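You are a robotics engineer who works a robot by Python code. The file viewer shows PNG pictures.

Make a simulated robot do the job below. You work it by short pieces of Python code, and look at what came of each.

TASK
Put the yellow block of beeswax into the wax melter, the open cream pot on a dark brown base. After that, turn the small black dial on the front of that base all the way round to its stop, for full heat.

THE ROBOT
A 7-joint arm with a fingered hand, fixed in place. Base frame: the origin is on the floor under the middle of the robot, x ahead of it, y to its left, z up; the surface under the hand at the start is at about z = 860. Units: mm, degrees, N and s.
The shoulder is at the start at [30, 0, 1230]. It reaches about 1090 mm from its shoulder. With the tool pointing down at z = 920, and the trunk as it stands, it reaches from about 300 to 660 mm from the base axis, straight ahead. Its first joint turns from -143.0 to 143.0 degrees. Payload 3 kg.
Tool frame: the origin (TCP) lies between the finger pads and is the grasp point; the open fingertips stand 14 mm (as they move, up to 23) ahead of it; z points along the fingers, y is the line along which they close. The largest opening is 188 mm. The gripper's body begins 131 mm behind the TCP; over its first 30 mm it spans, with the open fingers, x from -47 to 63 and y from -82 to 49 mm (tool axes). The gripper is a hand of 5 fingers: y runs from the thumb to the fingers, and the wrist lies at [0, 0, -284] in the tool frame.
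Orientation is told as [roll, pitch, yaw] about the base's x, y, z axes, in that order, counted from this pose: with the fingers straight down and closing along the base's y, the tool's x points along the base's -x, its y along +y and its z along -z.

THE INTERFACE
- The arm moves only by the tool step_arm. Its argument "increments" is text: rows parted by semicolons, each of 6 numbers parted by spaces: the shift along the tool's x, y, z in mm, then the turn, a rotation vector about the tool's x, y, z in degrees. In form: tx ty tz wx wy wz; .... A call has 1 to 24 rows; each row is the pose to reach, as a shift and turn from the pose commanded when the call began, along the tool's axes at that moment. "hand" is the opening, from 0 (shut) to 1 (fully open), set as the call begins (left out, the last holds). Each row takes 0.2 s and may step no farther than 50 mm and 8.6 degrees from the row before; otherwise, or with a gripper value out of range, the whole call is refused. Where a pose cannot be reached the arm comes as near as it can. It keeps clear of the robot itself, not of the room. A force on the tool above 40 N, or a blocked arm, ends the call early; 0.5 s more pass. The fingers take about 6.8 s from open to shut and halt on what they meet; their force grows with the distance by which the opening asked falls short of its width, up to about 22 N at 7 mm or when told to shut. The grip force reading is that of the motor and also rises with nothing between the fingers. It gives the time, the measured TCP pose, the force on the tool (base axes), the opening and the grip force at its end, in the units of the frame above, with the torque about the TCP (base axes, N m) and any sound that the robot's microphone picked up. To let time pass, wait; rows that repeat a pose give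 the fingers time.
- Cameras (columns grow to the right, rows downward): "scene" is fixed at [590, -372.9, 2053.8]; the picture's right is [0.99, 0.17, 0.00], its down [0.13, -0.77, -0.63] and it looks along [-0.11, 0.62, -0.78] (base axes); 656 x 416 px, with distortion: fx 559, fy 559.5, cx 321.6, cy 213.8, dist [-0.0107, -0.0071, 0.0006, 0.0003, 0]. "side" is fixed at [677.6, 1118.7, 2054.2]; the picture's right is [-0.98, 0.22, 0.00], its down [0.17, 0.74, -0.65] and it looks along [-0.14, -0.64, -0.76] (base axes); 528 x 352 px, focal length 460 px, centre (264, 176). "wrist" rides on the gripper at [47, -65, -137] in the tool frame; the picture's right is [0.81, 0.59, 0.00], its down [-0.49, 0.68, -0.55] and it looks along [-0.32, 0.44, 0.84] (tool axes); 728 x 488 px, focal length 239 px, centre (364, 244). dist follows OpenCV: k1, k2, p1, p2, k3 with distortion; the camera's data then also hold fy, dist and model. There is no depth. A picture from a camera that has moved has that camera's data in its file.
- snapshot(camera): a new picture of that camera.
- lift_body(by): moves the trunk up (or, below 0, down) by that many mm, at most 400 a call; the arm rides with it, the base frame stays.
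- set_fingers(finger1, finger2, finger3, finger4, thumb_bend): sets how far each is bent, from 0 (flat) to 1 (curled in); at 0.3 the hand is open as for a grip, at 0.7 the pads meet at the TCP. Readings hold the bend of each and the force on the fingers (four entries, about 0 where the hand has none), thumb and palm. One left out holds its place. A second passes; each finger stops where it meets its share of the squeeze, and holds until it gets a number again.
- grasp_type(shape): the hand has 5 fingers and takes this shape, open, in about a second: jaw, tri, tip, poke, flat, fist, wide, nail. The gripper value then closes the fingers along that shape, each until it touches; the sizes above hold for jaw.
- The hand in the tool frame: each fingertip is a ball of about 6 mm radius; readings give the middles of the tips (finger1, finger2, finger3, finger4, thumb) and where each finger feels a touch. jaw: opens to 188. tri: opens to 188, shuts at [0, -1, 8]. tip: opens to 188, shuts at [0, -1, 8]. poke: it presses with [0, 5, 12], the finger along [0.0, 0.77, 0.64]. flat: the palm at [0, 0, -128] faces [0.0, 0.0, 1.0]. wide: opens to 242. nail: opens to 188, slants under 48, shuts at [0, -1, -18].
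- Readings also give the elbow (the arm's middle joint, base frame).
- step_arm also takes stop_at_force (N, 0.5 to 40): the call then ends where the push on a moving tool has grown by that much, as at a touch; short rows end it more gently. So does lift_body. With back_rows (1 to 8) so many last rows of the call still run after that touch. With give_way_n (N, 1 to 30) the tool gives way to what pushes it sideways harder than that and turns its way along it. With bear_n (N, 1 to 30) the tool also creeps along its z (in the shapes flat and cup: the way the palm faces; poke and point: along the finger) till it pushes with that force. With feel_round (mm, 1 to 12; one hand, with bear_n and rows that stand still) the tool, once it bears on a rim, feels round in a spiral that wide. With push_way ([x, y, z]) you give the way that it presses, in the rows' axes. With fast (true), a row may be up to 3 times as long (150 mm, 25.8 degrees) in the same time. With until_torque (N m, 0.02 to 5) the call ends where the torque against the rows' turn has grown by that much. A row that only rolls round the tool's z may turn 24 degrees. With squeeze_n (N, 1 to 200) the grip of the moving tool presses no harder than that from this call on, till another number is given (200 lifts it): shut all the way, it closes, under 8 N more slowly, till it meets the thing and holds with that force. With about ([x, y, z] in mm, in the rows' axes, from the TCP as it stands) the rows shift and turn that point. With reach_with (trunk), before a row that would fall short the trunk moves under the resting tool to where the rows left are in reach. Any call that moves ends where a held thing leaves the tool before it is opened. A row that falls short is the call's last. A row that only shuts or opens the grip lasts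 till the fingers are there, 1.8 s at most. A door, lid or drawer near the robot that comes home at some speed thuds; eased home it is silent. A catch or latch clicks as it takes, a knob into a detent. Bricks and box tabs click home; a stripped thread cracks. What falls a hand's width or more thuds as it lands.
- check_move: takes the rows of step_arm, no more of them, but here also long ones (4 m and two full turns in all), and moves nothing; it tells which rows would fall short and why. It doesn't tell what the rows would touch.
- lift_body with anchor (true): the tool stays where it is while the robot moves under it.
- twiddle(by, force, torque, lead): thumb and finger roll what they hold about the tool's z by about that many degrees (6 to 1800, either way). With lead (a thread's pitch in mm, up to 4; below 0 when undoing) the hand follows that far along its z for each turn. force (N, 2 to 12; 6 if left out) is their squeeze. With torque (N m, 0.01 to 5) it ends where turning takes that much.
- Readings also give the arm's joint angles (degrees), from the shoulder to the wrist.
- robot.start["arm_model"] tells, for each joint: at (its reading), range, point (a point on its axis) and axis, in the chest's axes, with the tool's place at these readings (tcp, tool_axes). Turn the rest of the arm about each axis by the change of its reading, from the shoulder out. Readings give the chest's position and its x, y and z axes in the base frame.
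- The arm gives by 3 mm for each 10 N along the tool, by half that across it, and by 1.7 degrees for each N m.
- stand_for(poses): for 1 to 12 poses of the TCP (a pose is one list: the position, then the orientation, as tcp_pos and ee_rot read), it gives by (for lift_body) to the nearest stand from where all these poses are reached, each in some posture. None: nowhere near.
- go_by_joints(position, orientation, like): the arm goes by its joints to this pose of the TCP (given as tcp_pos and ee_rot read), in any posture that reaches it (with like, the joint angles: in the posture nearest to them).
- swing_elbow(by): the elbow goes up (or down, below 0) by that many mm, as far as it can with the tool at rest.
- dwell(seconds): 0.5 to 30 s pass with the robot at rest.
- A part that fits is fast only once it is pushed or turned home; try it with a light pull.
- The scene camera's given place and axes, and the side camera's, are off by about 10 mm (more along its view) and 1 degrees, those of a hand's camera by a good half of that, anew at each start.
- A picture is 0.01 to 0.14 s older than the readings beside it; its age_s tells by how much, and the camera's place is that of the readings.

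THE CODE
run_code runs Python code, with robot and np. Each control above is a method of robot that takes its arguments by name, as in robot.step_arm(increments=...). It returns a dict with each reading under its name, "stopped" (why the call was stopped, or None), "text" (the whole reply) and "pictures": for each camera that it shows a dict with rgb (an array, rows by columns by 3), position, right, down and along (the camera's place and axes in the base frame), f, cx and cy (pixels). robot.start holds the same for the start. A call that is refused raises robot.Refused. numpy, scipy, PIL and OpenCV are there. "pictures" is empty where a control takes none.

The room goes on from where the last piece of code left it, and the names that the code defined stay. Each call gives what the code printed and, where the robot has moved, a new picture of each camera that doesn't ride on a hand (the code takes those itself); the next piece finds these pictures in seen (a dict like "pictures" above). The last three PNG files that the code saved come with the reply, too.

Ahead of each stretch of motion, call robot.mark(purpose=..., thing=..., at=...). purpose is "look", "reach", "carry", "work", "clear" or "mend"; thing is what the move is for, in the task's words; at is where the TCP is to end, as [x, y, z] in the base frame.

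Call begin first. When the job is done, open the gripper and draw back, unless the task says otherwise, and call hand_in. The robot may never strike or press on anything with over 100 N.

Request:
begin()

```text
The code runs in /workdir/runs/start0.
time: 0.0
tcp_pos: [451.4, 323.1, 1360.9]
ee_rot: [0.0, 0.0, 0.0]
contact_force: [0.3, 0.1, -0.2]
torque: [0.01, -0.03, 0.02]
gripper_width: 187.9
grasp_force: 0.0
shape: jaw
bend: [0.3, 0.3, 0.3, 0.3, 0.3]
finger forces: [0.0, 0.1, 0.0, 0.0, 0.0, 0.0]
fingertips: [[94.9, -31.1, 7.7], [59.2, 82.3, 7.3], [-58.9, 80.8, 8.2], [-95.3, -30.4, 8.4], [-0.4, -100.2, 8.0]]
joint angles: [-36.6, 15.7, -0.5, 4.1, 0.8, 38.9, -52.3]
elbow: [295.1, 200.7, 1657.3]
trunk travel left (down, up): [-338.0, 152.0]
chest position: [-0.5, 1.1, 1314.5]
chest axes: [[1.0, 0.0, 0.0], [0.0, 1.0, 0.0], [0.0, 0.0, 1.0]]
at 0 s; pictures: scene, side
```

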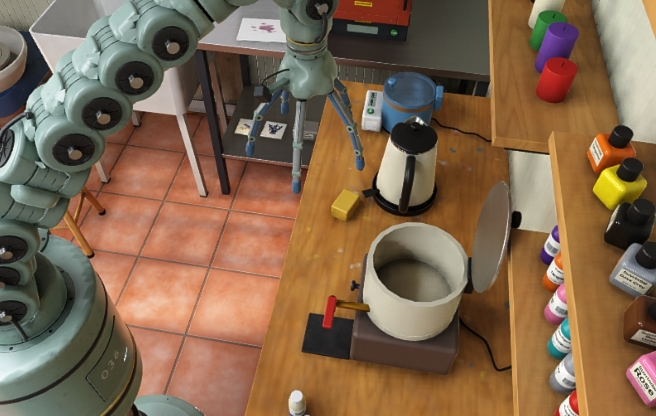

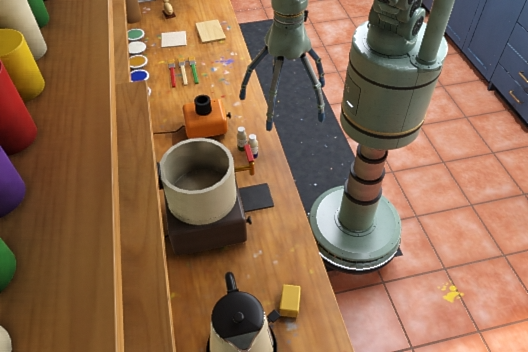

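```python
import numpy as np, cv2
from PIL import Image
print(robot.start.keys())
print(robot.start['arm_model'])
P={}
for c in ['scene','side','wrist']:
    r=robot.snapshot(camera=c)
    P[c]=r['pictures'][c]
    print(c,{k:v for k,v in P[c].items() if k!='rgb'})
def save(p,name,box=None,s=3):
    im=Image.fromarray(np.asarray(p['rgb']).astype(np.uint8))
    if box: im=im.crop(box)
    im=im.resize((int(im.width*s),int(im.height*s)),Image.LANCZOS)
    im.save(name)
save(P['scene'],'a.png',(290,170,530,400),5)
save(P['side'],'b.png',(140,110,340,340),5)
save(P['wrist'],'c.png',None,2)
```

```text
dict_keys(['stopped', 'text', 'time', 'tcp_pos', 'ee_rot', 'contact_force', 'torque', 'gripper_width', 'grasp_force', 'shape', 'bend', 'finger forces', 'fingertips', 'joint angles', 'elbow', 'trunk travel left (down, up)', 'chest position', 'chest axes', 'pictures', 'arm_model'])
{'at': [-36.56, 15.67, -0.51, 4.06, 0.79, 38.92, -52.29], 'range': [[-141.0, 141.0], [-24.0, 37.0], [-36.0, 36.0], [-17.0, 37.0], [-164.0, 164.0], [-39.0, 39.0], [-172.0, 172.0]], 'point': [[30.0, 0.0, -85.0], [68.5, 28.5, 110.1], [139.4, 81.8, 192.8], [292.0, 200.3, 337.9], [334.9, 233.4, 365.2], [451.7, 323.6, 330.6], [451.7, 323.6, 270.6]], 'axis': [[0.0, 0.0, -1.0], [-1.787, 2.4097, 0.0], [1.0955, 0.8124, -1.4628], [-2.4242, 3.1813, -0.0487], [0.7069, 0.5456, 0.4501], [-1.8332, 2.3748, 0.0006], [-0.0002, 0.0001, -1.0]], 'slides': [False, False, False, False, False, False, False], 'tcp': [451.7, 323.6, 46.8], 'tool_axes': [[-1.0, 0.0008, 0.0002], [0.0008, 1.0, 0.0001], [-0.0002, 0.0001, -1.0]]}
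scene {'position': array([ 590. , -372.9, 2053.8]), 'right': array([0.9856, 0.1693, 0.    ]), 'down': array([ 0.132 , -0.7684, -0.6263]), 'along': array([-0.106 ,  0.6172, -0.7796]), 'f': 559.0, 'cx': 321.6, 'cy': 213.8, 'fy': 559.5, 'dist': array([-0.0107, -0.0071,  0.0006,  0.0003,  0.    ]), 'model': 'radial', 'age_s': 0.102}
side {'position': array([ 677.6, 1118.7, 2054.2]), 'right': array([-0.9752,  0.2215,  0.    ]), 'down': array([ 0.1679,  0.7392, -0.6523]), 'along': array([-0.1445, -0.6361, -0.758 ]), 'f': 459.7, 'cx': 264.0, 'cy': 176.0, 'age_s': 0.06}
wrist {'position': array([ 405.2,  258.9, 1499.3]), 'right': array([-0.8089,  0.5879,  0.0012]), 'down': array([0.4934, 0.6777, 0.5453]), 'along': array([ 0.3197,  0.4417, -0.8383]), 'f': 239.4, 'cx': 364.0, 'cy': 244.0, 'age_s': 0.035}
at 0 s; pictures: a.png, b.png, c.png
```

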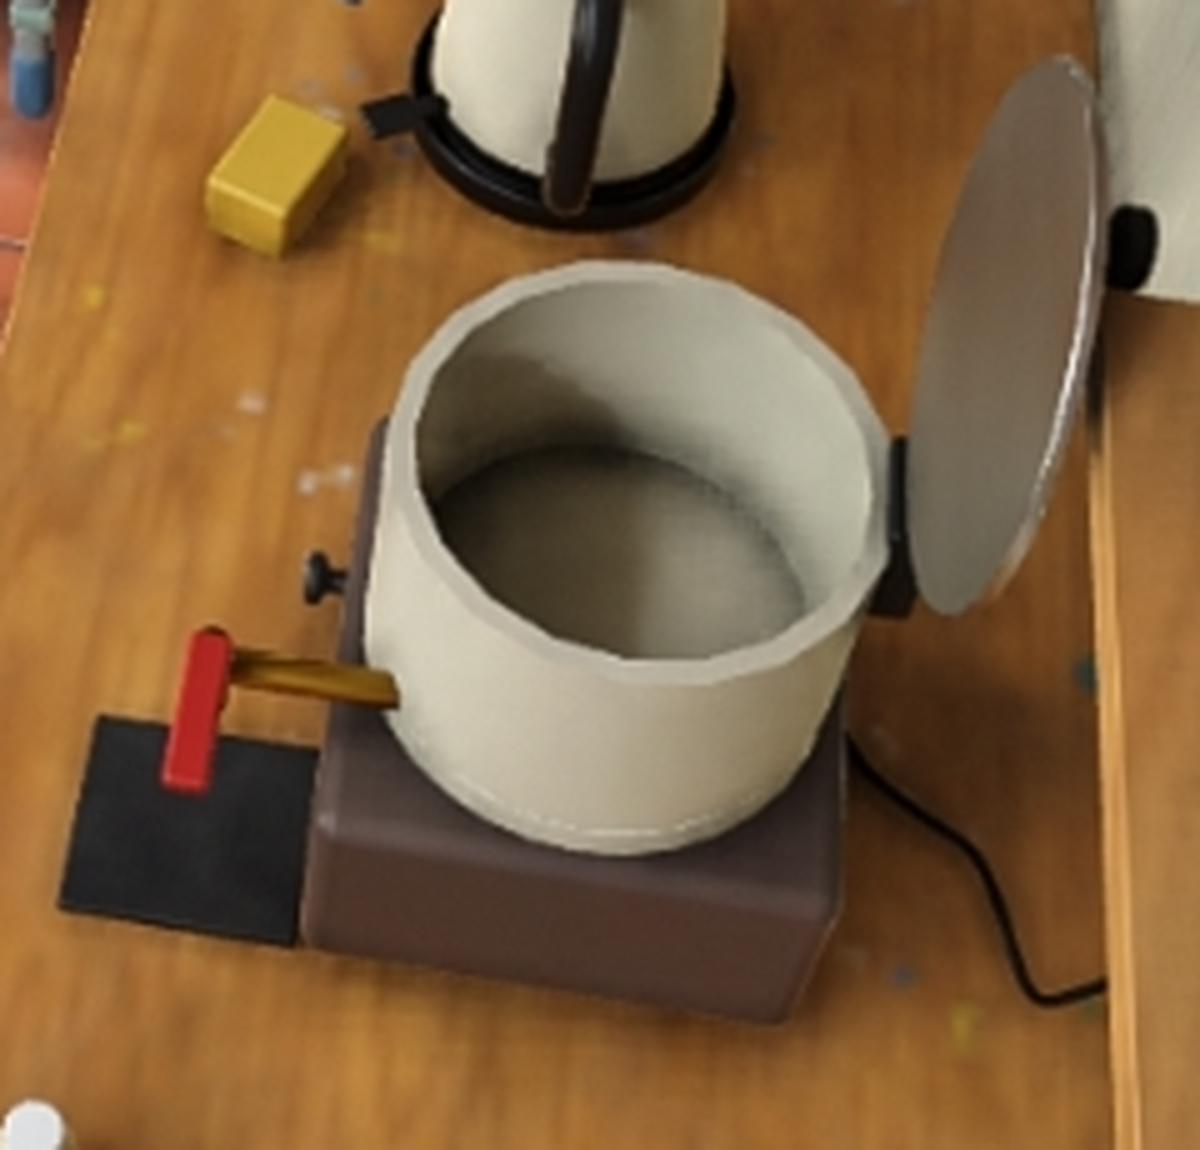

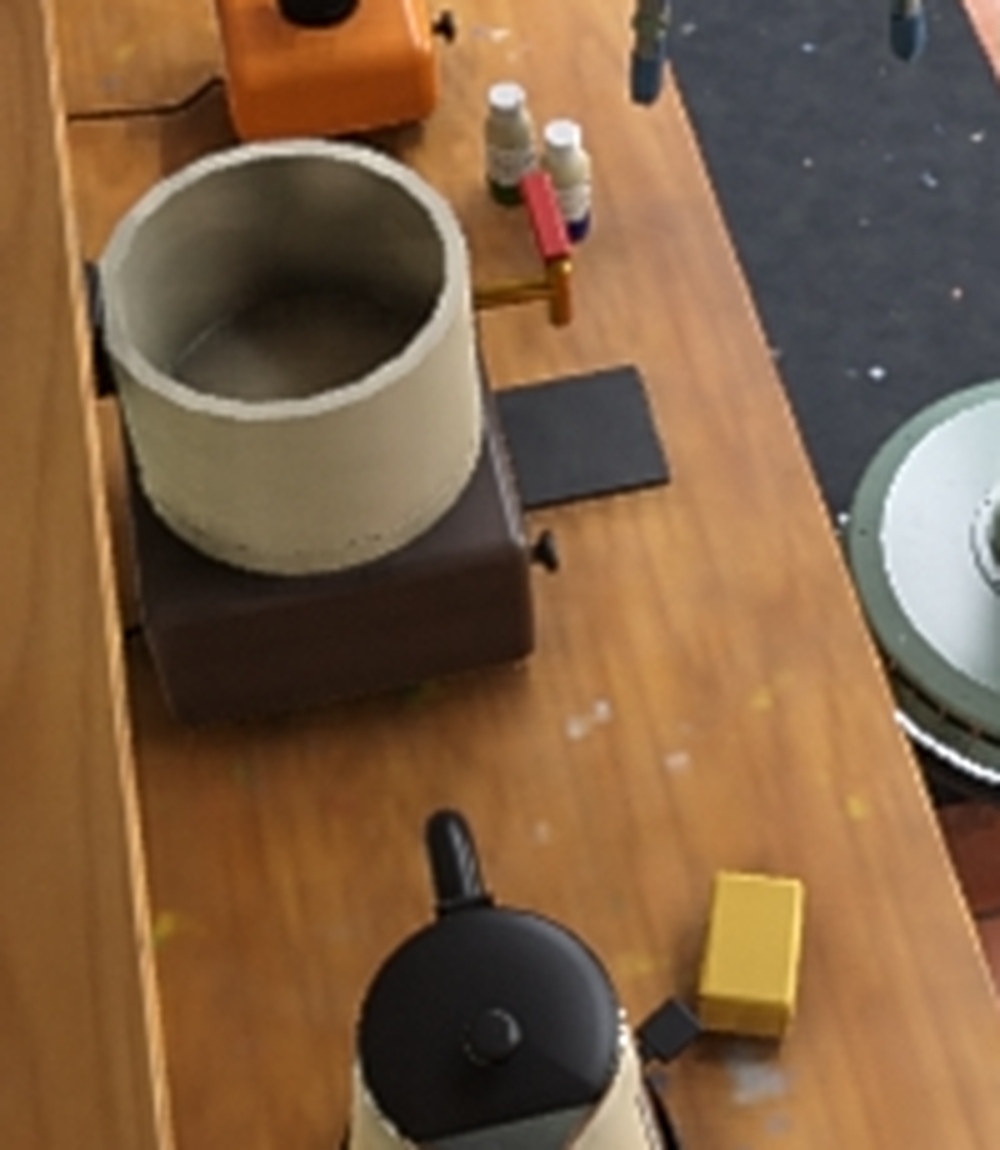

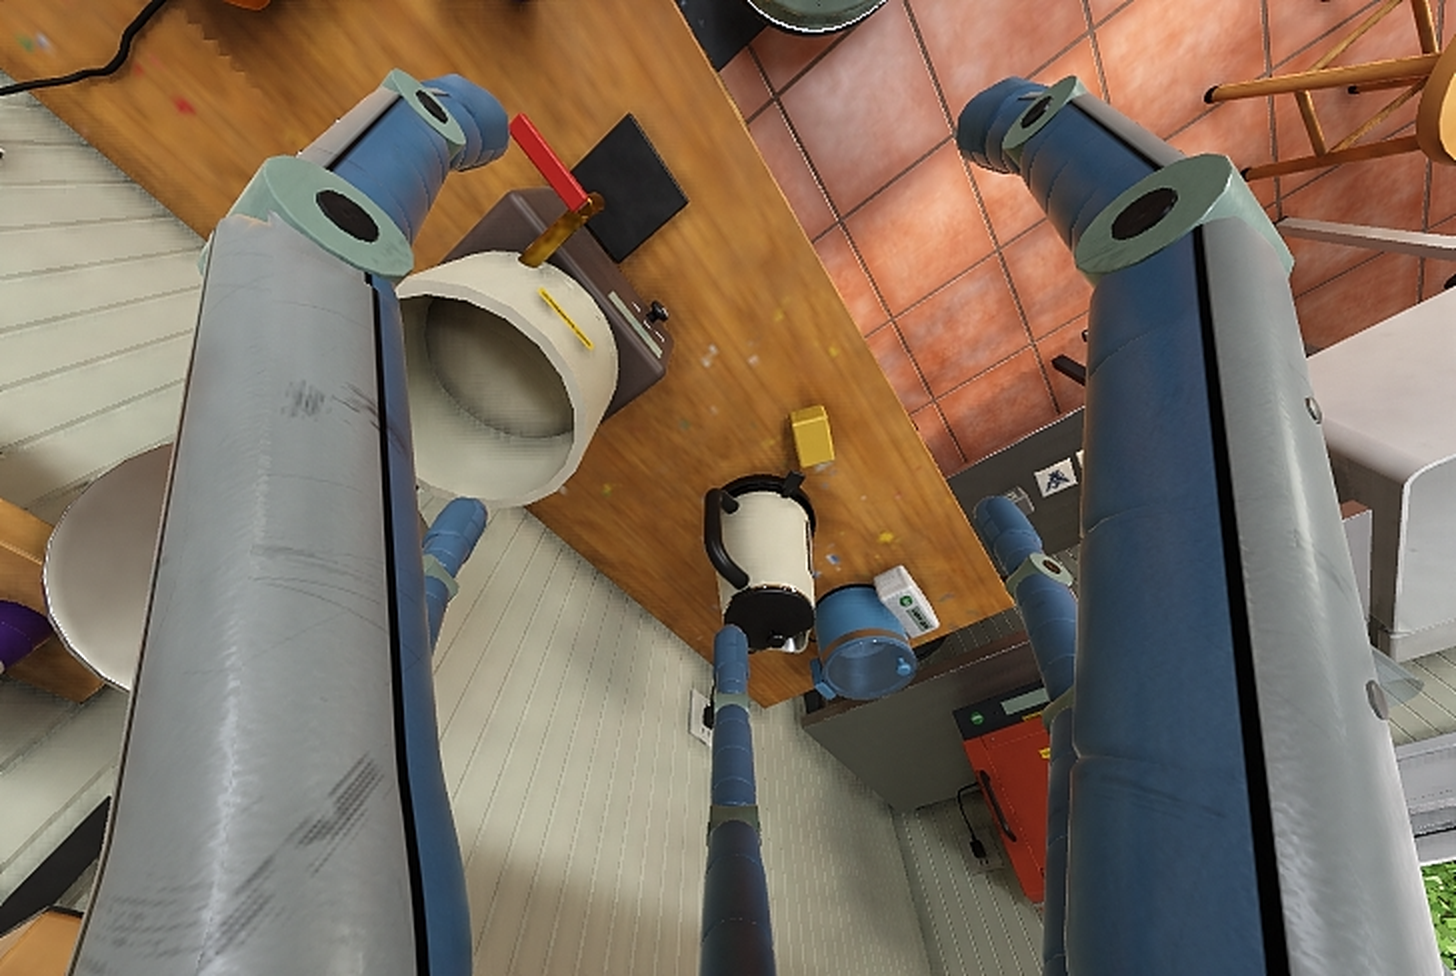

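```python
def ray(p,u,v):
    f=p['f'];fy=p.get('fy',f)
    if 'dist' in p:
        K=np.array([[f,0,p['cx']],[0,fy,p['cy']],[0,0,1.]])
        x,y=cv2.undistortPoints(np.array([[[u,v]]],float),K,np.array(p['dist'],float))[0,0]
    else: x,y=(u-p['cx'])/f,(v-p['cy'])/fy
    d=x*np.array(p['right'])+y*np.array(p['down'])+np.array(p['along'])
    return np.array(p['position'],float),d/np.linalg.norm(d)
def onz(p,u,v,z):
    o,d=ray(p,u,v);return o+d*(z-o[2])/d[2]
def tri(obs):
    A=np.zeros((3,3));b=np.zeros(3);R=[]
    for p,u,v in obs:
        o,d=ray(p,u,v);M=np.eye(3)-np.outer(d,d);A+=M;b+=M@o;R.append((o,M))
    X=np.linalg.solve(A,b)
    return X.round(1),[round(float(np.linalg.norm(M@(X-o))),1) for o,M in R]
def proj(p,X):
    d=np.array(X,float)-p['position'];z=d@p['along']
    x=d@p['right']/z;y=d@p['down']/z
    if 'dist' in p:
        k1,k2,p1,p2,k3=p['dist'];r2=x*x+y*y;k=1+k1*r2+k2*r2*r2
        x,y=x*k+2*p1*x*y+p2*(r2+2*x*x),y*k+p1*(r2+2*y*y)+2*p2*x*y
    return np.array([p['cx']+p['f']*x,p['cy']+p.get('fy',p['f'])*y])
S=lambda u,v:(P['scene'],290+u/5-.5,170+v/5-.5)
D=lambda u,v:(P['side'],140+u/5-.5,110+v/5-.5)
W=lambda u,v:(P['wrist'],u/2-.5,v/2-.5)
print('dial',tri([S(316,577),D(547,550),W(659,311)]))
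print('block top c',tri([S(277,158),D(752,938),W(815,440)]))
print('blk corners',tri([S(207,181),D(803,880)]),tri([S(285,218),D(718,872)]),tri([S(348,128),D(700,995)]),tri([S(274,96),D(795,1005)]))
print('mat',tri([S(100,714),D(670,482),W(689,202)]),tri([S(59,908),D(636,366),W(631,113)]))
print('lever end',tri([S(185,785),D(535,178),W(518,120)]))
print('spout top',tri([S(213,634),D(556,252)]))
print('rim c',tri([S(640,470),D(286,280)]))
save(P['wrist'],'a.png',(240,80,360,230),8)
save(P['wrist'],'b.png',(360,180,450,270),10)
```

```text
dial (array([545.1, 321.7, 919.8]), [3.1, 3.2, 5.3])
block top c (array([487.2, 585.5, 902.3]), [5.4, 2.6, 6.6])
blk corners (array([452.5, 564.3, 910.1]), [1.7, 1.7]) (array([496.4, 548.2, 907.7]), [2.0, 2.0]) (array([522.2, 615.2, 908.1]), [0.9, 0.9]) (array([477.2, 631.7, 908.1]), [3.2, 3.2])
mat (array([452.5, 256.6, 876.5]), [2.9, 3.3, 5.2]) (array([452. , 158.4, 876.5]), [1.4, 2.5, 3.4])
lever end (array([ 510.9,  140. , 1049.7]), [1.4, 1.6, 2.3])
spout top (array([ 511.6,  208.9, 1053.5]), [0.3, 0.3])
rim c (array([ 671.7,  266.3, 1130.2]), [1.0, 1.0])
at 0 s; pictures: a.png, b.png
```

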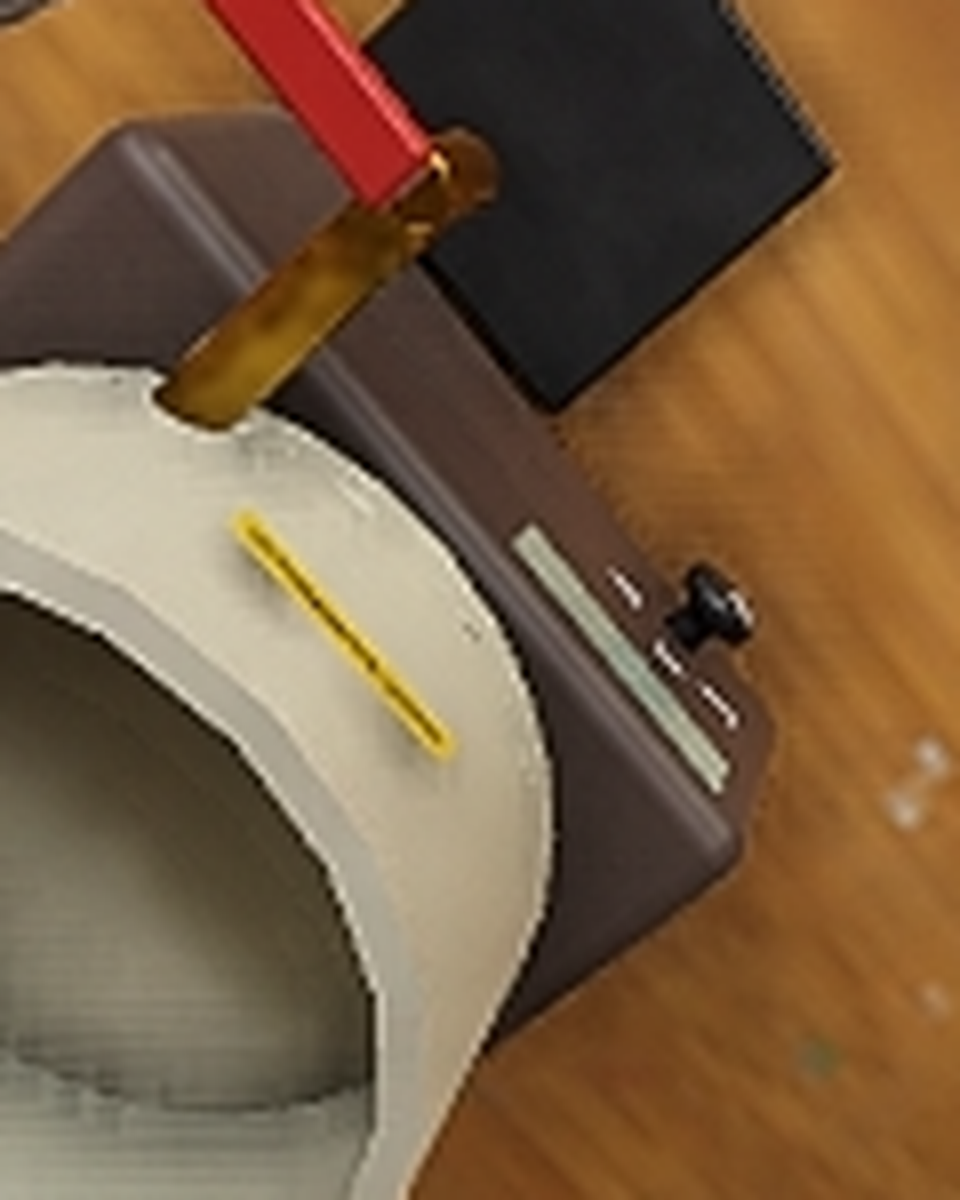

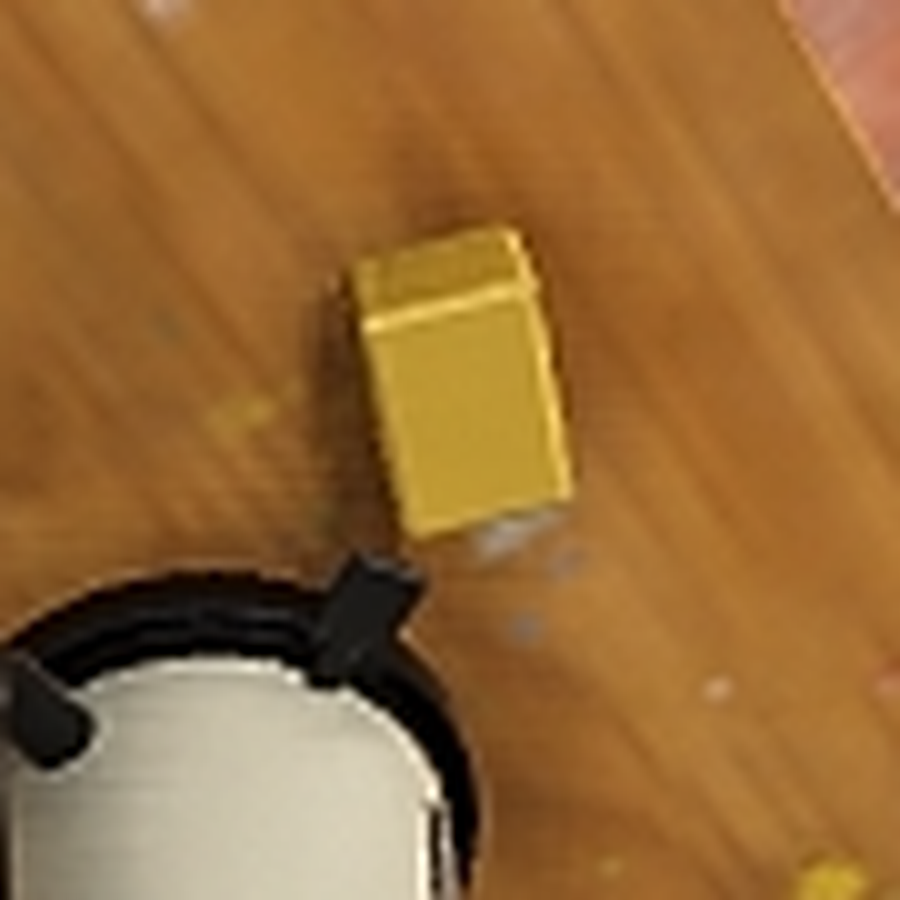

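```python
from scipy.spatial.transform import Rotation as Rot
R0=np.diag([-1.,1,-1])
def Rof(e): return Rot.from_euler('xyz',e,degrees=True).as_matrix()@R0
def eof(R): return Rot.from_matrix(R@R0.T).as_euler('xyz',degrees=True)
st=robot.start
tips=np.array(st['tcp_pos'])+np.array(st['fingertips'])@Rof(st['ee_rot']).T
def draw(p,pts,name,box=None,s=3,r=3):
    im=Image.fromarray(np.asarray(p['rgb']).astype(np.uint8))
    if box is None: box=(0,0,im.width,im.height)
    im=im.crop(box); im=np.array(im.resize((int(im.width*s),int(im.height*s)),Image.LANCZOS))
    for X in pts:
        u,v=proj(p,X); cv2.circle(im,(int(round((u+.5-box[0])*s)),int(round((v+.5-box[1])*s))),r,(0,255,0),-1)
    Image.fromarray(im).save(name)
draw(P['scene'],tips,'a.png',(230,70,380,210),7)
draw(P['side'],tips,'b.png',(225,30,345,145),8)
draw(P['wrist'],tips,'c.png',(180,20,560,360),3.5)
print(tips)
```

```text
[[ 356.5  292.  1353.2]
 [ 392.2  405.4 1353.6]
 [ 510.3  403.9 1352.7]
 [ 546.7  292.7 1352.5]
 [ 451.8  222.9 1352.9]]
at 0 s; pictures: a.png, b.png, c.png
```

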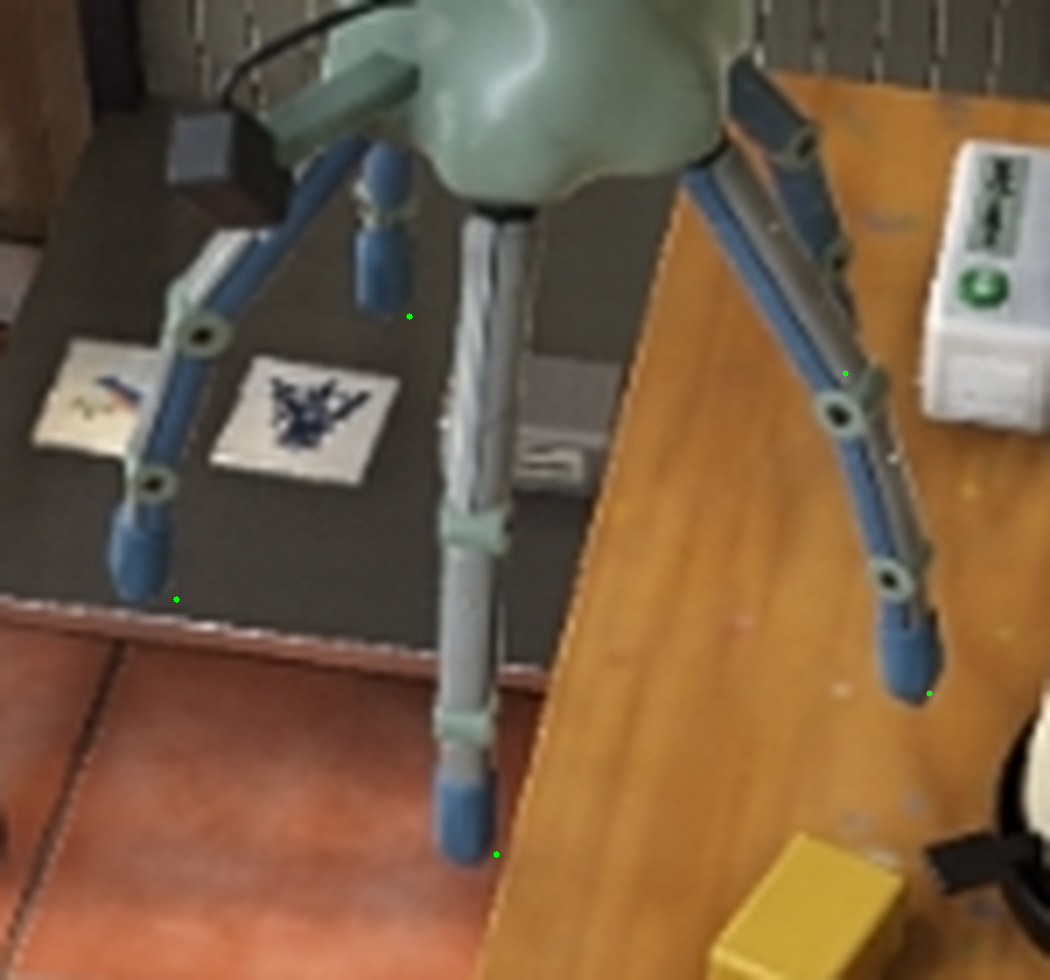

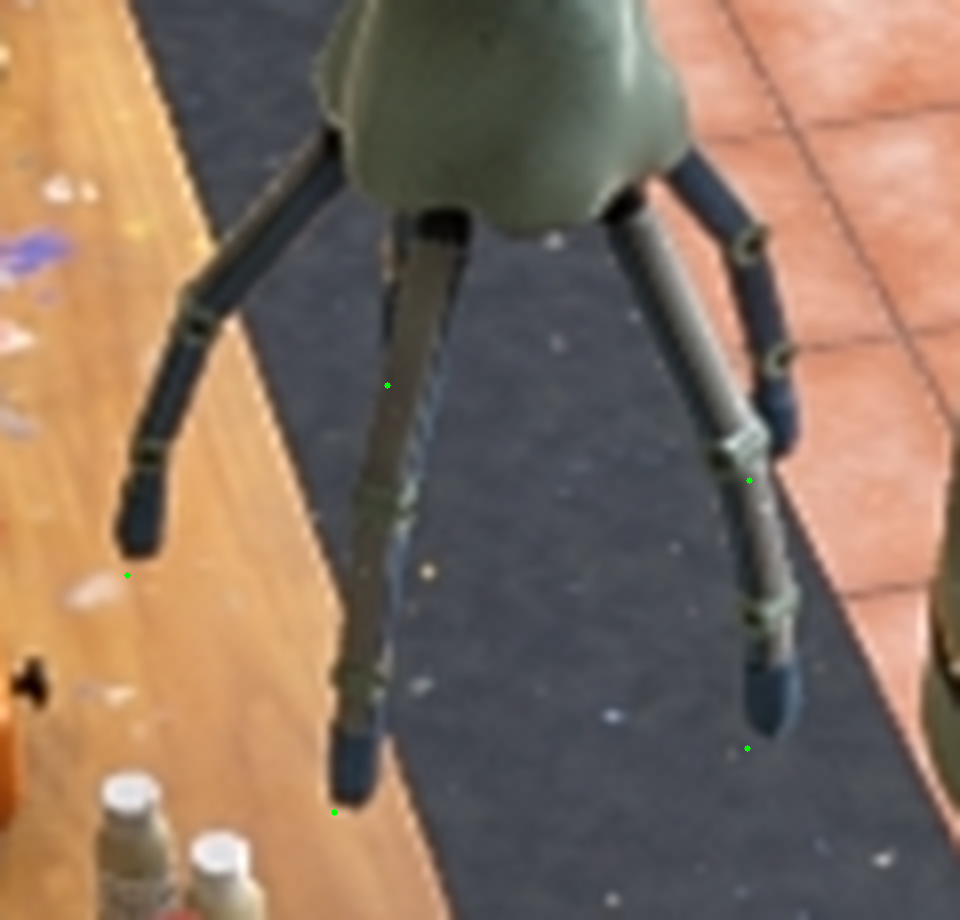

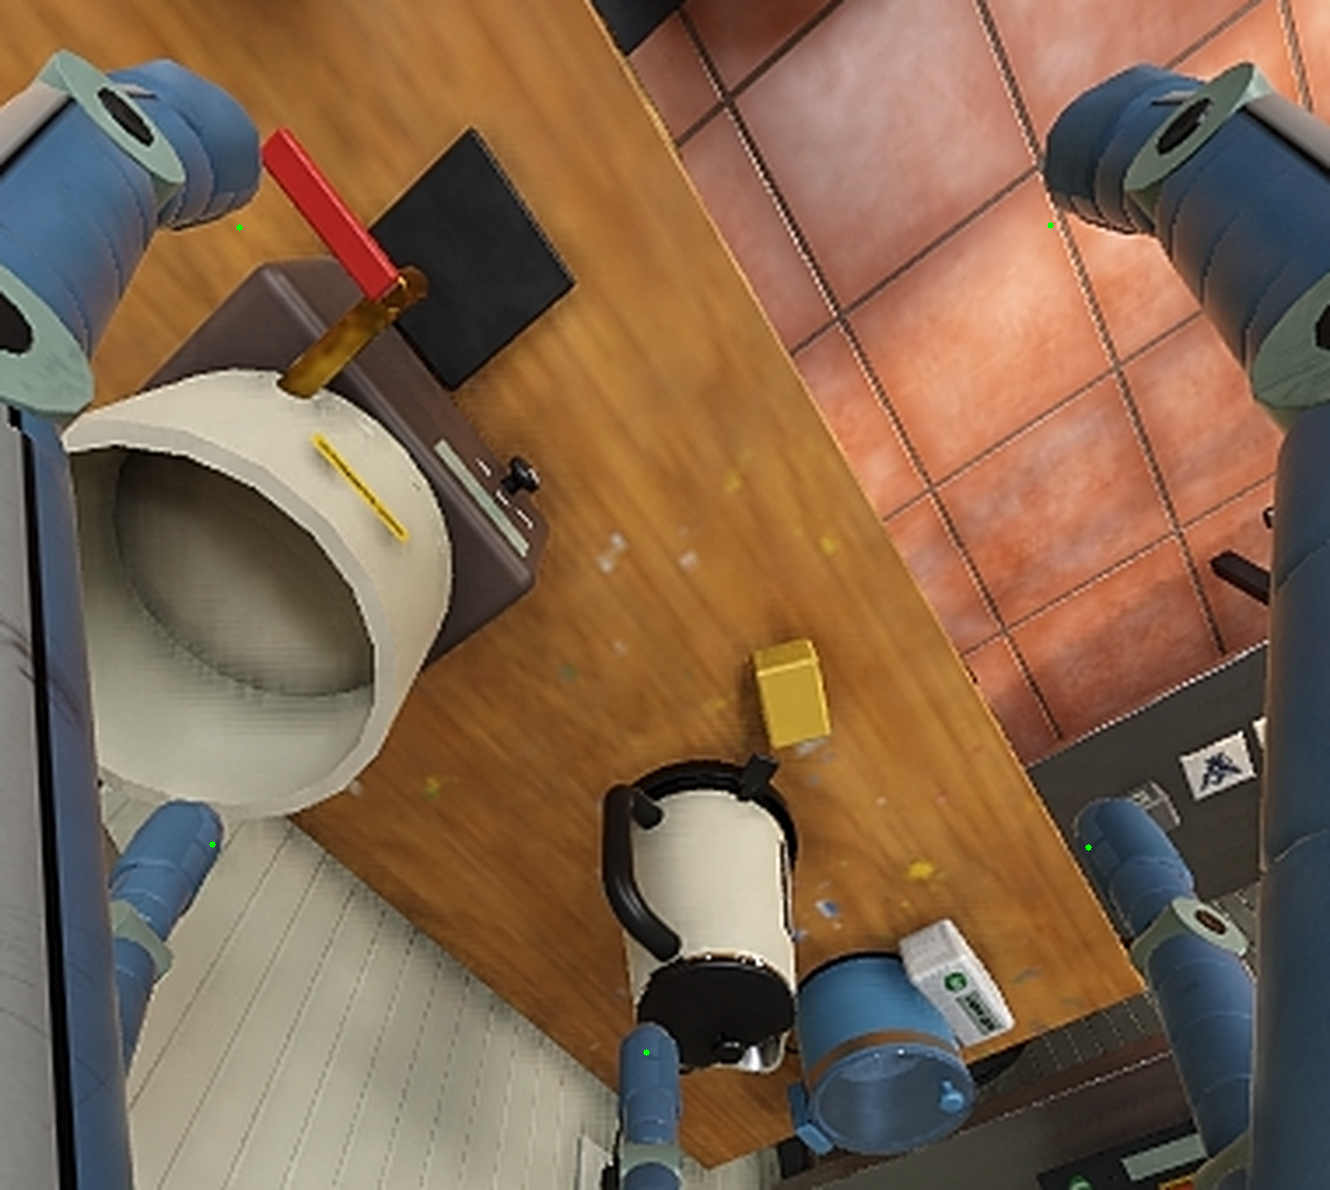

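```python
from scipy.optimize import least_squares
for c in P: P[c]['name']=c
def px(box,s): return lambda u,v:(box[0]+u/s-.5,box[1]+v/s-.5)
def corr(p,c):
    q=dict(p);M=np.array([p['right'],p['down'],p['along']]).T
    q['position']=np.array(p['position'])+M@c[:3]
    M2=M@Rot.from_rotvec(np.radians(c[3:6])).as_matrix()
    q['right'],q['down'],q['along']=M2.T
    return q
OBS=[];KN=[]
def add(n,p,uv,w=0.5): OBS.append((n,p,np.array(uv),w))
def known(X,p,uv,w=0.8): KN.append((np.array(X),p,np.array(uv),w))
s7=px((230,70),7);d8=px((225,30),8);s5=px((290,170),5);d5=px((140,110),5);w35=px((180,20),3.5);w10=px((360,180),10);w8=px((240,80),8)
sc,sd,wr=P['scene'],P['side'],P['wrist']
for i,uv in [(0,(138,580)),(1,(383,295)),(4,(464,843)),(3,(912,680))]: known(tips[i],sc,s7(*uv))
for i,uv in [(3,(138,540)),(2,(352,785)),(1,(770,715)),(0,(775,438))]: known(tips[i],sd,d8(*uv))
for i,uv in [(4,(222,165)),(0,(1085,165)),(1,(1103,825)),(2,(648,1045)),(3,(195,828))]: known(tips[i],wr,w35(*uv),4)
for n,a,b,c in [('t1',(307,483),(601,711),(617,541)),('t2',(345,474),(578,727),(607,562)),('t3',(252,402),(677,761),(688,560)),('t4',(93,296),(856,806),(828,545)),('t5',(128,432),(760,700),(733,484)),('m1',(100,714),(670,482),(575,286)),('m2',(59,908),(636,366),(472,128)),('lev',(185,783),(535,176),(272,138))]:
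    add(n,sc,s5(*a));add(n,sd,d5(*b));add(n,wr,w35(*c))
for n,a,b,c in [('b1',(207,181),(803,880),(533,288)),('b2',(285,218),(718,872),(365,325)),('b3',(348,128),(700,995),(408,538)),('b4',(274,96),(795,1005),(572,495))]:
    add(n,sc,s5(*a),.7);add(n,sd,d5(*b),.7);add(n,wr,w10(*c),.7)
add('dial',sc,s5(316,577));add('dial',sd,d5(547,550));add('dial',wr,w8(720,605))
CI={'scene':0,'side':1,'wrist':2}
def BA(verbose=True):
    global C,PT,ZT
    names=sorted({o[0] for o in OBS})
    X0=[tri([(p,*uv) for n,p,uv,w in OBS if n==m])[0] for m in names]
    def res(x):
        c=x[:18].reshape(3,6);zt=x[18];X=dict(zip(names,x[19:].reshape(-1,3)))
        r=[c[0]/[8,8,12,.8,.8,.8],c[1]/[8,8,12,.8,.8,.8],c[2]/[4,4,6,.5,.5,.5],[(zt-860)/5]]
        for n,p,uv,w in OBS: r.append((proj(corr(p,c[CI[p['name']]]),X[n])-uv)/w)
        for Y,p,uv,w in KN: r.append((proj(corr(p,c[CI[p['name']]]),Y)-uv)/w)
        for n in names:
            if n[0]=='t': r.append([(X[n][2]-zt)/.5])
            if n[0]=='m': r.append([(X[n][2]-zt-2)/1.5])
        return np.concatenate(r)
    s=least_squares(res,np.r_[np.zeros(18),860,np.ravel(X0)],loss='soft_l1')
    C=s.x[:18].reshape(3,6);ZT=s.x[18];PT=dict(zip(names,s.x[19:].reshape(-1,3)))
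    if verbose:
        print(C.round(2),ZT,'rms',np.sqrt(np.mean(s.fun**2)),'max',np.abs(s.fun).max())
        for n in names: print(n,PT[n].round(1))
    return s
s=BA()
cc=lambda p:corr(p,C[CI[p['name']]])
print('rim',tri([(cc(sc),*s5(640,470)),(cc(sd),*d5(286,280))]))
for z in [1120,1125]:
  for p,f,pts in [(sc,s5,[(385,440),(620,260),(895,490),(660,683),(500,630),(800,320),(470,305),(830,630)]),(sd,d5,[(100,290),(290,140),(470,260),(285,418),(150,195),(420,365),(150,375),(420,180)])]:
    Q=np.array([onz(cc(p),*f(*uv),z)[:2] for uv in pts])
    k=np.linalg.lstsq(np.c_[2*Q,np.ones(len(Q))],(Q**2).sum(1),rcond=None)[0];print(z,k[:2],np.sqrt(k[2]+k[:2]@k[:2]))
print('switch',tri([(cc(sc),*s5(385,117)),(cc(sd),*d5(670,1030)),(cc(wr),*w10(380,590))]))
print('kettle top',tri([(cc(sc),416,123),(cc(sd),*d5(492,1033))]))
```

```text
[[ 2.64 -0.1   9.68 -0.18  0.25 -0.32]
 [-0.6  -0.64 13.7  -0.42 -0.31  0.53]
 [-1.4   2.23  6.81 -0.63  0.29 -0.03]] 863.2926492668918 rms 0.43949663261280303 max 1.3578037106225338
b1 [462.8 565.9 904.2]
b2 [506.2 549.8 902.1]
b3 [531.9 615.8 902.5]
b4 [486.7 632.  901.6]
dial [553.4 328.3 913.2]
lev [ 518.8  145.  1043. ]
m1 [461.9 263.4 866.5]
m2 [461.4 164.6 865.8]
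t1 [540.3 412.6 863.2]
t2 [556.9 421.  863.3]
t3 [505.1 456.4 863.3]
t4 [412.1 508.9 863.3]
t5 [446.5 428.  863.2]
rim (array([ 678.3,  269.4, 1124.8]), [1.5, 1.5])
1120 [680.33539283 277.71547576] 100.30106606446027
1120 [675.88908382 259.36311422] 99.30273770109692
1125 [679.85624606 274.23869218] 99.75966698539882
1125 [675.89023423 263.96159563] 98.76552227625209
switch (array([550.2, 629.4, 898.5]), [0.8, 1.6, 1.8])
kettle top (array([ 649.6,  699.7, 1105.6]), [1.3, 1.3])
at 0 s; pictures: none, as the robot has not moved
```

```python
print('table edge',[onz(cc(wr),*w35(*uv),863).round() for uv in [(590,0),(790,350),(1030,768)]])
print('base top corners',tri([(cc(sc),*s5(322,822)),(cc(wr),*w8(135,135))]),tri([(cc(sd),*d5(522,535)),(cc(wr),*w8(730,845))]))
print('spout low',tri([(cc(sd),*d5(561,318)),(cc(wr),*w8(462,168))]))
print('switch corners',[onz(cc(sc),*s5(*uv),900).round() for uv in [(360,105),(377,135),(410,93),(420,125)]],[onz(cc(sd),*d5(*uv),900).round() for uv in [(672,997),(703,1025),(637,1030),(668,1060)]])
for z in [970,980,990,1000]:
  out=[]
  for p,f,pts in [(sc,s5,[(440,500),(500,460),(580,447),(680,465),(760,520),(805,600)]),(wr,w35,[(120,470),(116,530),(145,600),(210,665),(290,692),(360,690)]),(sd,d5,[(175,365),(220,322)])]:
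    out.append([round(np.linalg.norm(onz(cc(p),*f(*uv),z)[:2]-[678,269])) for uv in pts])
  print(z,out)
print('inner rim',[round(np.linalg.norm(onz(cc(sc),*s5(*uv),1129)[:2]-[678,269])) for uv in [(416,440),(620,283),(872,490),(660,660)]])
def Rdial(tilt,roll,yaw=0):
    z=np.array([np.cos(np.radians(tilt))*np.cos(np.radians(yaw)),np.cos(np.radians(tilt))*np.sin(np.radians(yaw)),-np.sin(np.radians(tilt))])
    y=np.array([0,0,-1.]);y-=z*(y@z);y/=np.linalg.norm(y)
    return np.c_[np.cross(y,z),y,z]@Rot.from_euler('z',roll,degrees=True).as_matrix()
for nm,po in [('blk',[497,591,888,0,0,-110]),('blk up',[497,591,1180,0,0,-110]),('pot up',[670,269,1190,0,0,-110]),('pot',[670,269,1010,0,0,-110])]+[('dial%d'%t,[550,328,913,*eof(Rdial(t,0))]) for t in (0.1,5,10,15,25,40)]:
    r=robot.stand_for(poses=[[float(v) for v in po]]);print(nm,r['text'])
```

```text
table edge [array([370., 161., 863.]), array([368., 377., 863.]), array([364., 793., 863.])]
base top corners (array([574.6, 165.4, 989. ]), [0.0, 0.0]) (array([573. , 369. , 991.3]), [0.7, 0.7])
spout low (array([519.3, 213.1, 987.2]), [0.8, 0.8])
switch corners [array([536., 635., 900.]), array([548., 616., 900.]), array([562., 649., 900.]), array([570., 627., 900.])] [array([547., 612., 900.]), array([535., 631., 900.]), array([569., 626., 900.]), array([557., 645., 900.])]
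970 [[104, 112, 116, 118, 115, 107], [107, 114, 118, 119, 112, 108], [115, 124]]
980 [[99, 106, 109, 111, 109, 102], [102, 108, 111, 112, 106, 103], [108, 115]]
990 [[95, 100, 102, 104, 103, 98], [98, 102, 104, 105, 100, 99], [101, 107]]
1000 [[91, 94, 95, 97, 97, 94], [94, 96, 97, 97, 94, 95], [95, 98]]
inner rim [87, 90, 92, 88]
blk by: None
blk up by: None
pot up by: None
pot by: None
dial0 by: -100.0
dial5 by: -100.0
dial10 by: 0.0
dial15 by: 0.0
dial25 by: 0.0
dial40 by: 0.0
at 0 s; pictures: scene, side
```

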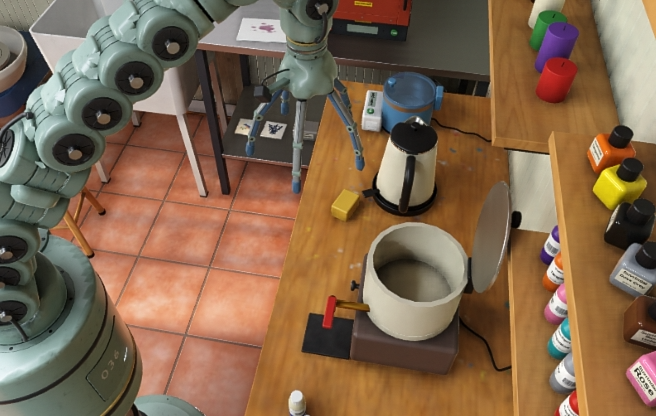

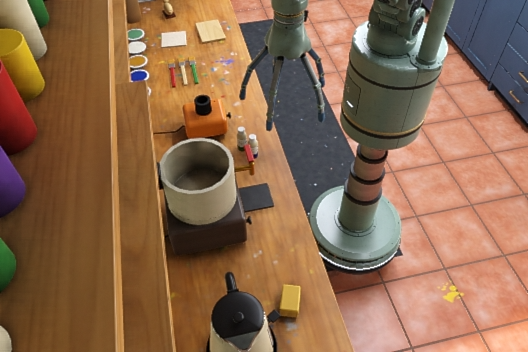

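```python
def Rlean(pos,tilt,yaw,az=None):
    a=np.arctan2(pos[1],pos[0]-30) if az is None else np.radians(az)
    ax=np.array([np.sin(a),-np.cos(a),0])
    return Rot.from_rotvec(ax*np.radians(tilt)).as_matrix()@Rof([0,0,yaw])
def sf(*poses):
    return robot.stand_for(poses=[[float(v) for v in [*p,*eof(R)]] for p,R in poses])['by']
for nm,p in [('blk',[497,591,888]),('blk up',[490,580,1000]),('mid',[560,430,1190]),('pot up',[660,265,1180]),('pot',[678,269,1030])]:
    print(nm,[(t,sf((p,Rlean(p,t,-110)))) for t in (4,8,12,16,20,24,28,32)])
print(Rlean([497,591,888],20,-110)[:,2])
```

```text
blk [(4, None), (8, None), (12, None), (16, None), (20, -100.0), (24, 0.0), (28, 0.0), (32, 0.0)]
blk up [(4, None), (8, None), (12, None), (16, 0.0), (20, 0.0), (24, 0.0), (28, 0.0), (32, 0.0)]
mid [(4, None), (8, 100.0), (12, 100.0), (16, 0.0), (20, 0.0), (24, 0.0), (28, 0.0), (32, 0.0)]
pot up [(4, None), (8, 100.0), (12, 100.0), (16, 0.0), (20, 0.0), (24, 0.0), (28, 0.0), (32, 0.0)]
pot [(4, None), (8, None), (12, 0.0), (16, 0.0), (20, 0.0), (24, 0.0), (28, 0.0), (32, 0.0)]
[ 0.21204859  0.26835271 -0.93969262]
at 0 s; pictures: scene, side
```

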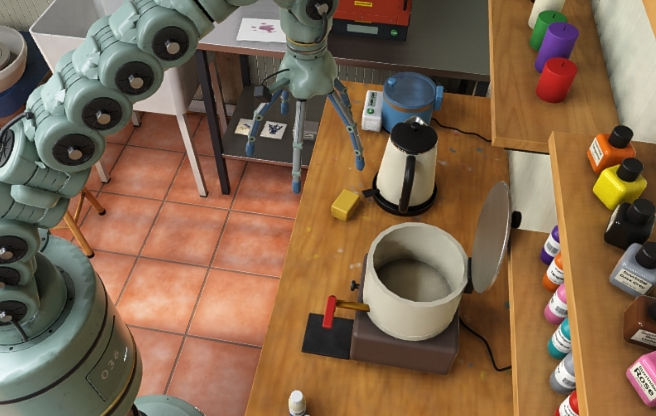

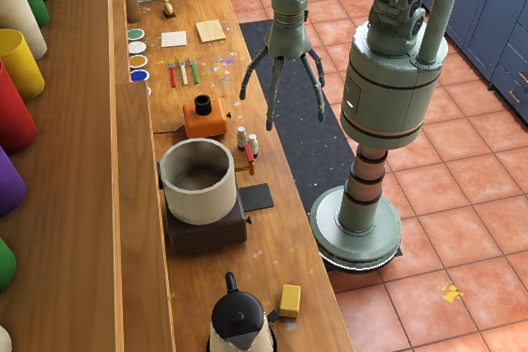

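```python
def rx(a):a=np.radians(a);c,s=np.cos(a),np.sin(a);return np.array([[1,0,0],[0,c,-s],[0,s,c]])
def ry(a):a=np.radians(a);c,s=np.cos(a),np.sin(a);return np.array([[c,0,s],[0,1,0],[-s,0,c]])
def rz(a):a=np.radians(a);c,s=np.cos(a),np.sin(a);return np.array([[c,-s,0],[s,c,0],[0,0,1]])
def FK(q,cz=1314.5,pts=False):
    p=np.array([30,0,cz]);R=rz(-q[0]);L=[p];d=60.63
    for M,l in [(ry(q[1]),d)]*3+[(rx(q[2]),d)]*2+[(ry(q[3]),d)]*4+[(rz(q[4]),56.2)]+[(ry(q[5]),d)]*2+[(ry(q[5]),60),(rz(q[6]),223.8)]:
        R=R@M;p=p+R[:,2]*l;L.append(p)
    return (p,R,np.array(L)) if pts else (p,R)
q0=np.array(st['arm_model']['at']);print(FK(q0))
RG=np.array(st['arm_model']['range'])
def IK(p,R,q,cz=1314.5,w=0.003):
    def f(x):
        a,B=FK(x,cz);return np.r_[a-p,5*Rot.from_matrix(B@R.T).as_rotvec(degrees=True),w*(x-q)*[1,3,2,4,1,3,1]]
    s=least_squares(f,np.clip(q,RG[:,0]+.01,RG[:,1]-.01),bounds=(RG[:,0],RG[:,1]),max_nfev=60)
    return s.x,np.linalg.norm(s.fun[:6])
np.set_printoptions(precision=1,suppress=True,linewidth=170)
for cz in (1314.5,1260,1214,1150):
  for t in (18,20,22,24):
    p=np.array([497,591,895]);q,e=IK(p,Rlean(p,t,-110,69.5),np.array([-50,25,0,10,0,20,70]),cz);print(cz,t,q,round(e,1))
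rng=np.random.default_rng(0)
for cz in (1314.5,1214,1100):
  for t in (0,8):
    print('dial',cz,t)
    for k in range(7):
        qq=rng.uniform(RG[:,0],RG[:,1]);qq[0]=rng.uniform(-90,0);qq[1]=25;qq[3]=25
        q,e=IK(np.array([548,328,913]),Rdial(t,0),qq,cz)
        if e<1: print('  ',q,round(e,1))
```

```text
(array([ 451.68091264,  323.59952704, 1361.27554464]), array([[-8.43802174e-04, -9.99999587e-01, -3.36779444e-04],
       [-9.99999643e-01,  8.43815497e-04, -3.94195691e-05],
       [ 3.97037326e-05,  3.36746061e-04, -9.99999943e-01]]))
1314.5 18 [-49.2  37.    0.2  -2.6   7.2  20.  156.4] 19.1
1314.5 20 [-48.9  37.    0.3  -2.3   8.4  19.4 155.3] 13.1
1314.5 22 [-48.5  37.    0.3  -2.1   9.7  18.7 154.2] 7.2
1314.5 24 [-48.1  37.    0.3  -1.8  11.1  18.  152.8] 1.5
1260 18 [-49.1  36.7   0.3  -5.1   6.8  24.  157.7] 9.7
1260 20 [-48.8  36.8   0.3  -5.    7.7  23.6 156.9] 3.3
1260 22 [-51.3  34.4   2.2  -0.8  10.7  20.  153.4] 0.0
1260 24 [-53.5  32.8   4.    2.3  13.6  17.1 149.2] 0.0
1214 18 [-49.1  35.2   0.3  -5.1   6.6  25.8 158.2] 5.5
1214 20 [-50.3  33.7   1.4  -2.6   8.3  23.5 156.2] 0.0
1214 22 [-53.2  31.4   3.6   1.6  10.6  19.8 152.4] 0.0
1214 24 [-54.9  30.2   5.    4.   12.5  17.4 149. ] 0.0
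1150 18 [-49.1  33.1   0.3  -5.2   6.5  28.1 158.9] 3.7
1150 20 [-51.6  30.6   2.3  -0.9   8.   24.4 156. ] 0.0
1150 22 [-53.8  28.7   4.    2.5   9.1  21.2 153.1] 0.0
1150 24 [-55.2  27.5   5.3   4.8  10.3  18.9 150.4] 0.0
dial 1314.5 0
dial 1314.5 8
dial 1214 0
   [-66.7  33.8   1.   20.6  64.8 -30.4 -86.5] 0.0
   [-51.   33.9 -10.5  20.3  71.8 -31.6 -89.1] 0.0
dial 1214 8
   [-71.9  30.8   6.9  22.9  57.6 -27.9 -86.2] 0.0
   [-33.6  31.4 -24.8  21.   83.5 -28.3 -93.6] 0.0
   [ -93.    31.8   23.3   20.8 -133.6   25.7   90.5] 0.0
   [-82.2  31.1  15.6  22.2  50.7 -27.2 -87.7] 0.0
dial 1100 0
   [-60.5  26.4  -6.1  26.4  72.3 -29.8 -84.5] 0.0
   [-29.6  26.3 -36.   22.6 -78.   26.7  84.9] 0.0
dial 1100 8
   [-59.7  23.6  -6.7  27.9  71.5 -26.2 -85.9] 0.0
   [-47.6  23.5 -22.6  26.8  90.1 -22.8 -87. ] 0.0
   [-46.3  23.5 -24.2  26.6  92.  -22.4 -87.6] 0.0
   [-59.5  23.6  -6.9  27.9  71.8 -26.2 -85.8] 0.0
   [-72.2  22.9  13.   28.2  48.2 -30.4 -93.5] 0.0
   [ -82.7   21.8   30.1   27.5   26.3  -32.5 -106. ] 0.0
at 0 s; pictures: none, as the robot has not moved
```

```python
def FK(q,cz=1314.5,pts=False):
    p=np.array([30,0,cz]);R=rz(-q[0]);L=[p];d=60.63
    for M,l in [(ry(q[1]),d)]*3+[(rx(q[2]),d)]*2+[(ry(q[3]),d)]*4+[(rz(q[4]),56.2)]+[(ry(q[5]),d)]*2+[(ry(q[5]),60),(rz(q[6]+90),223.8)]:
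        R=R@M;p=p+R[:,2]*l;L.append(p)
    return (p,R,np.array(L)) if pts else (p,R)
from scipy.spatial.transform import Slerp
from scipy.interpolate import PchipInterpolator
last=robot.start
def cur(): return np.array(last['tcp_pos'],float),Rof(last['ee_rot'])
def rows(poses,base=None):
    p0,Ra=base or cur()
    return '; '.join(' '.join('%.2f'%v for v in np.r_[Ra.T@(np.array(p)-p0),Rot.from_matrix(Ra.T@R).as_rotvec(degrees=True)]) for p,R in poses)
def path(way,n,ease=.5,base=None):
    way=[base or cur()]+way
    Pp=np.array([w[0] for w in way],float);Rs=Rot.from_matrix([w[1] for w in way])
    d=np.maximum(np.linalg.norm(np.diff(Pp,axis=0),axis=1),5*np.degrees((Rs[:-1].inv()*Rs[1:]).magnitude()))
    t=np.r_[0,np.cumsum(d)];t/=t[-1]
    u=np.arange(1,n+1)/n;u=np.clip((1-ease)*u+ease*(3*u*u-2*u**3),0,1)
    return list(zip(PchipInterpolator(t,Pp)(u),Slerp(t,Rs)(u).as_matrix()))
def do(r,v=True):
    global last
    last=r
    if v: print(r['text'])
    return r
def go(poses,v=True,**k): return do(robot.step_arm(increments=rows(poses),**k),v)
def snap(c):
    p=robot.snapshot(camera=c)['pictures'][c];p['name']=c;return p
for cz in (1214,):
  for p in ([560,430,1180],[620,250,1190],[660,262,1100],[685,272,1045]):
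    print(p,[(t,round(IK(np.array(p),Rlean(p,t,-150),np.array([-30,25,0,10,0,20,70]),cz)[1],1)) for t in (16,19,21,23,26,30)])
Rg=Rlean(0,21,-110.4,69.6)
hov=np.array([495,585,903])-110*Rg[:,2]
b=(np.array(last['tcp_pos'])-[0,0,100],Rof([0,0,0]))
pp=path([(np.array([465,460,1170]),Rlean(0,14,-58,60)),(hov,Rg)],20,base=b)
q=q0
for p,R in pp:
    q,e=IK(p,R,q,1214.5);print(p,q,round(e,1))
```

```text
[560, 430, 1180] [(16, np.float64(0.0)), (19, np.float64(0.0)), (21, np.float64(0.0)), (23, np.float64(0.0)), (26, np.float64(0.0)), (30, np.float64(0.0))]
[620, 250, 1190] [(16, np.float64(0.0)), (19, np.float64(0.0)), (21, np.float64(0.0)), (23, np.float64(0.0)), (26, np.float64(0.0)), (30, np.float64(0.0))]
[660, 262, 1100] [(16, np.float64(0.0)), (19, np.float64(0.0)), (21, np.float64(0.0)), (23, np.float64(0.0)), (26, np.float64(0.0)), (30, np.float64(0.0))]
[685, 272, 1045] [(16, np.float64(0.0)), (19, np.float64(0.0)), (21, np.float64(0.0)), (23, np.float64(0.0)), (26, np.float64(0.0)), (30, np.float64(0.0))]
[ 452.   331.6 1258.4] [-37.1  15.8  -0.3   4.1   1.2  38.6 -48.8] 0.0
[ 452.8  341.9 1254.8] [-37.8  16.   -0.1   4.    1.6  38.3 -44.3] 0.0
[ 453.7  353.8 1250. ] [-38.6  16.2   0.1   4.1   2.1  37.7 -39.2] 0.0
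[ 454.9  366.9 1243.7] [-39.5  16.3   0.3   4.3   2.5  36.8 -33.4] 0.0
[ 456.1  380.9 1235.9] [-40.4  16.4   0.5   4.8   2.9  35.7 -27.2] 0.0
[ 457.5  395.5 1226.5] [-41.4  16.4   0.7   5.5   3.1  34.3 -20.6] 0.0
[ 459.   410.3 1215.7] [-42.4  16.4   0.9   6.3   3.3  32.8 -13.7] 0.0
[ 460.7  425.2 1203.6] [-43.4  16.3   0.9   7.2   3.3  31.   -6.4] 0.0
[ 462.4  439.8 1190.3] [-44.3  16.3   0.9   8.1   3.3  29.2   1.1] 0.0
[ 464.2  454.  1176.3] [-45.1  16.4   0.8   9.    3.1  27.3   8.8] 0.0
[ 466.   467.5 1161.5] [-45.8  16.9   0.8   9.3   3.3  26.2  16. ] 0.0
[ 468.   480.4 1144.8] [-46.4  17.6   1.    9.1   4.   25.4  22.8] 0.0
[ 469.9  492.5 1126.5] [-46.9  18.4   1.3   9.1   4.6  24.5  29.2] 0.0
[ 471.9  503.7 1107.2] [-47.5  19.1   1.5   9.2   5.2  23.5  35.3] 0.0
[ 473.8  514.  1087.6] [-48.1  19.8   1.8   9.3   5.8  22.4  41. ] 0.0
[ 475.6  523.1 1068.2] [-48.7  20.5   2.1   9.4   6.3  21.3  46.3] 0.0
[ 477.3  531.2 1049.7] [-49.2  21.2   2.3   9.5   6.8  20.4  51. ] 0.0
[ 478.8  538.  1032.8] [-49.8  21.8   2.6   9.5   7.3  19.5  55.2] 0.0
[ 480.2  543.6 1017.9] [-50.2  22.4   2.8   9.5   7.7  18.7  58.7] 0.0
[ 481.3  548.1 1005.7] [-50.6  22.9   3.    9.5   8.   18.1  61.6] 0.0
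at 0 s; pictures: none, as the robot has not moved
```

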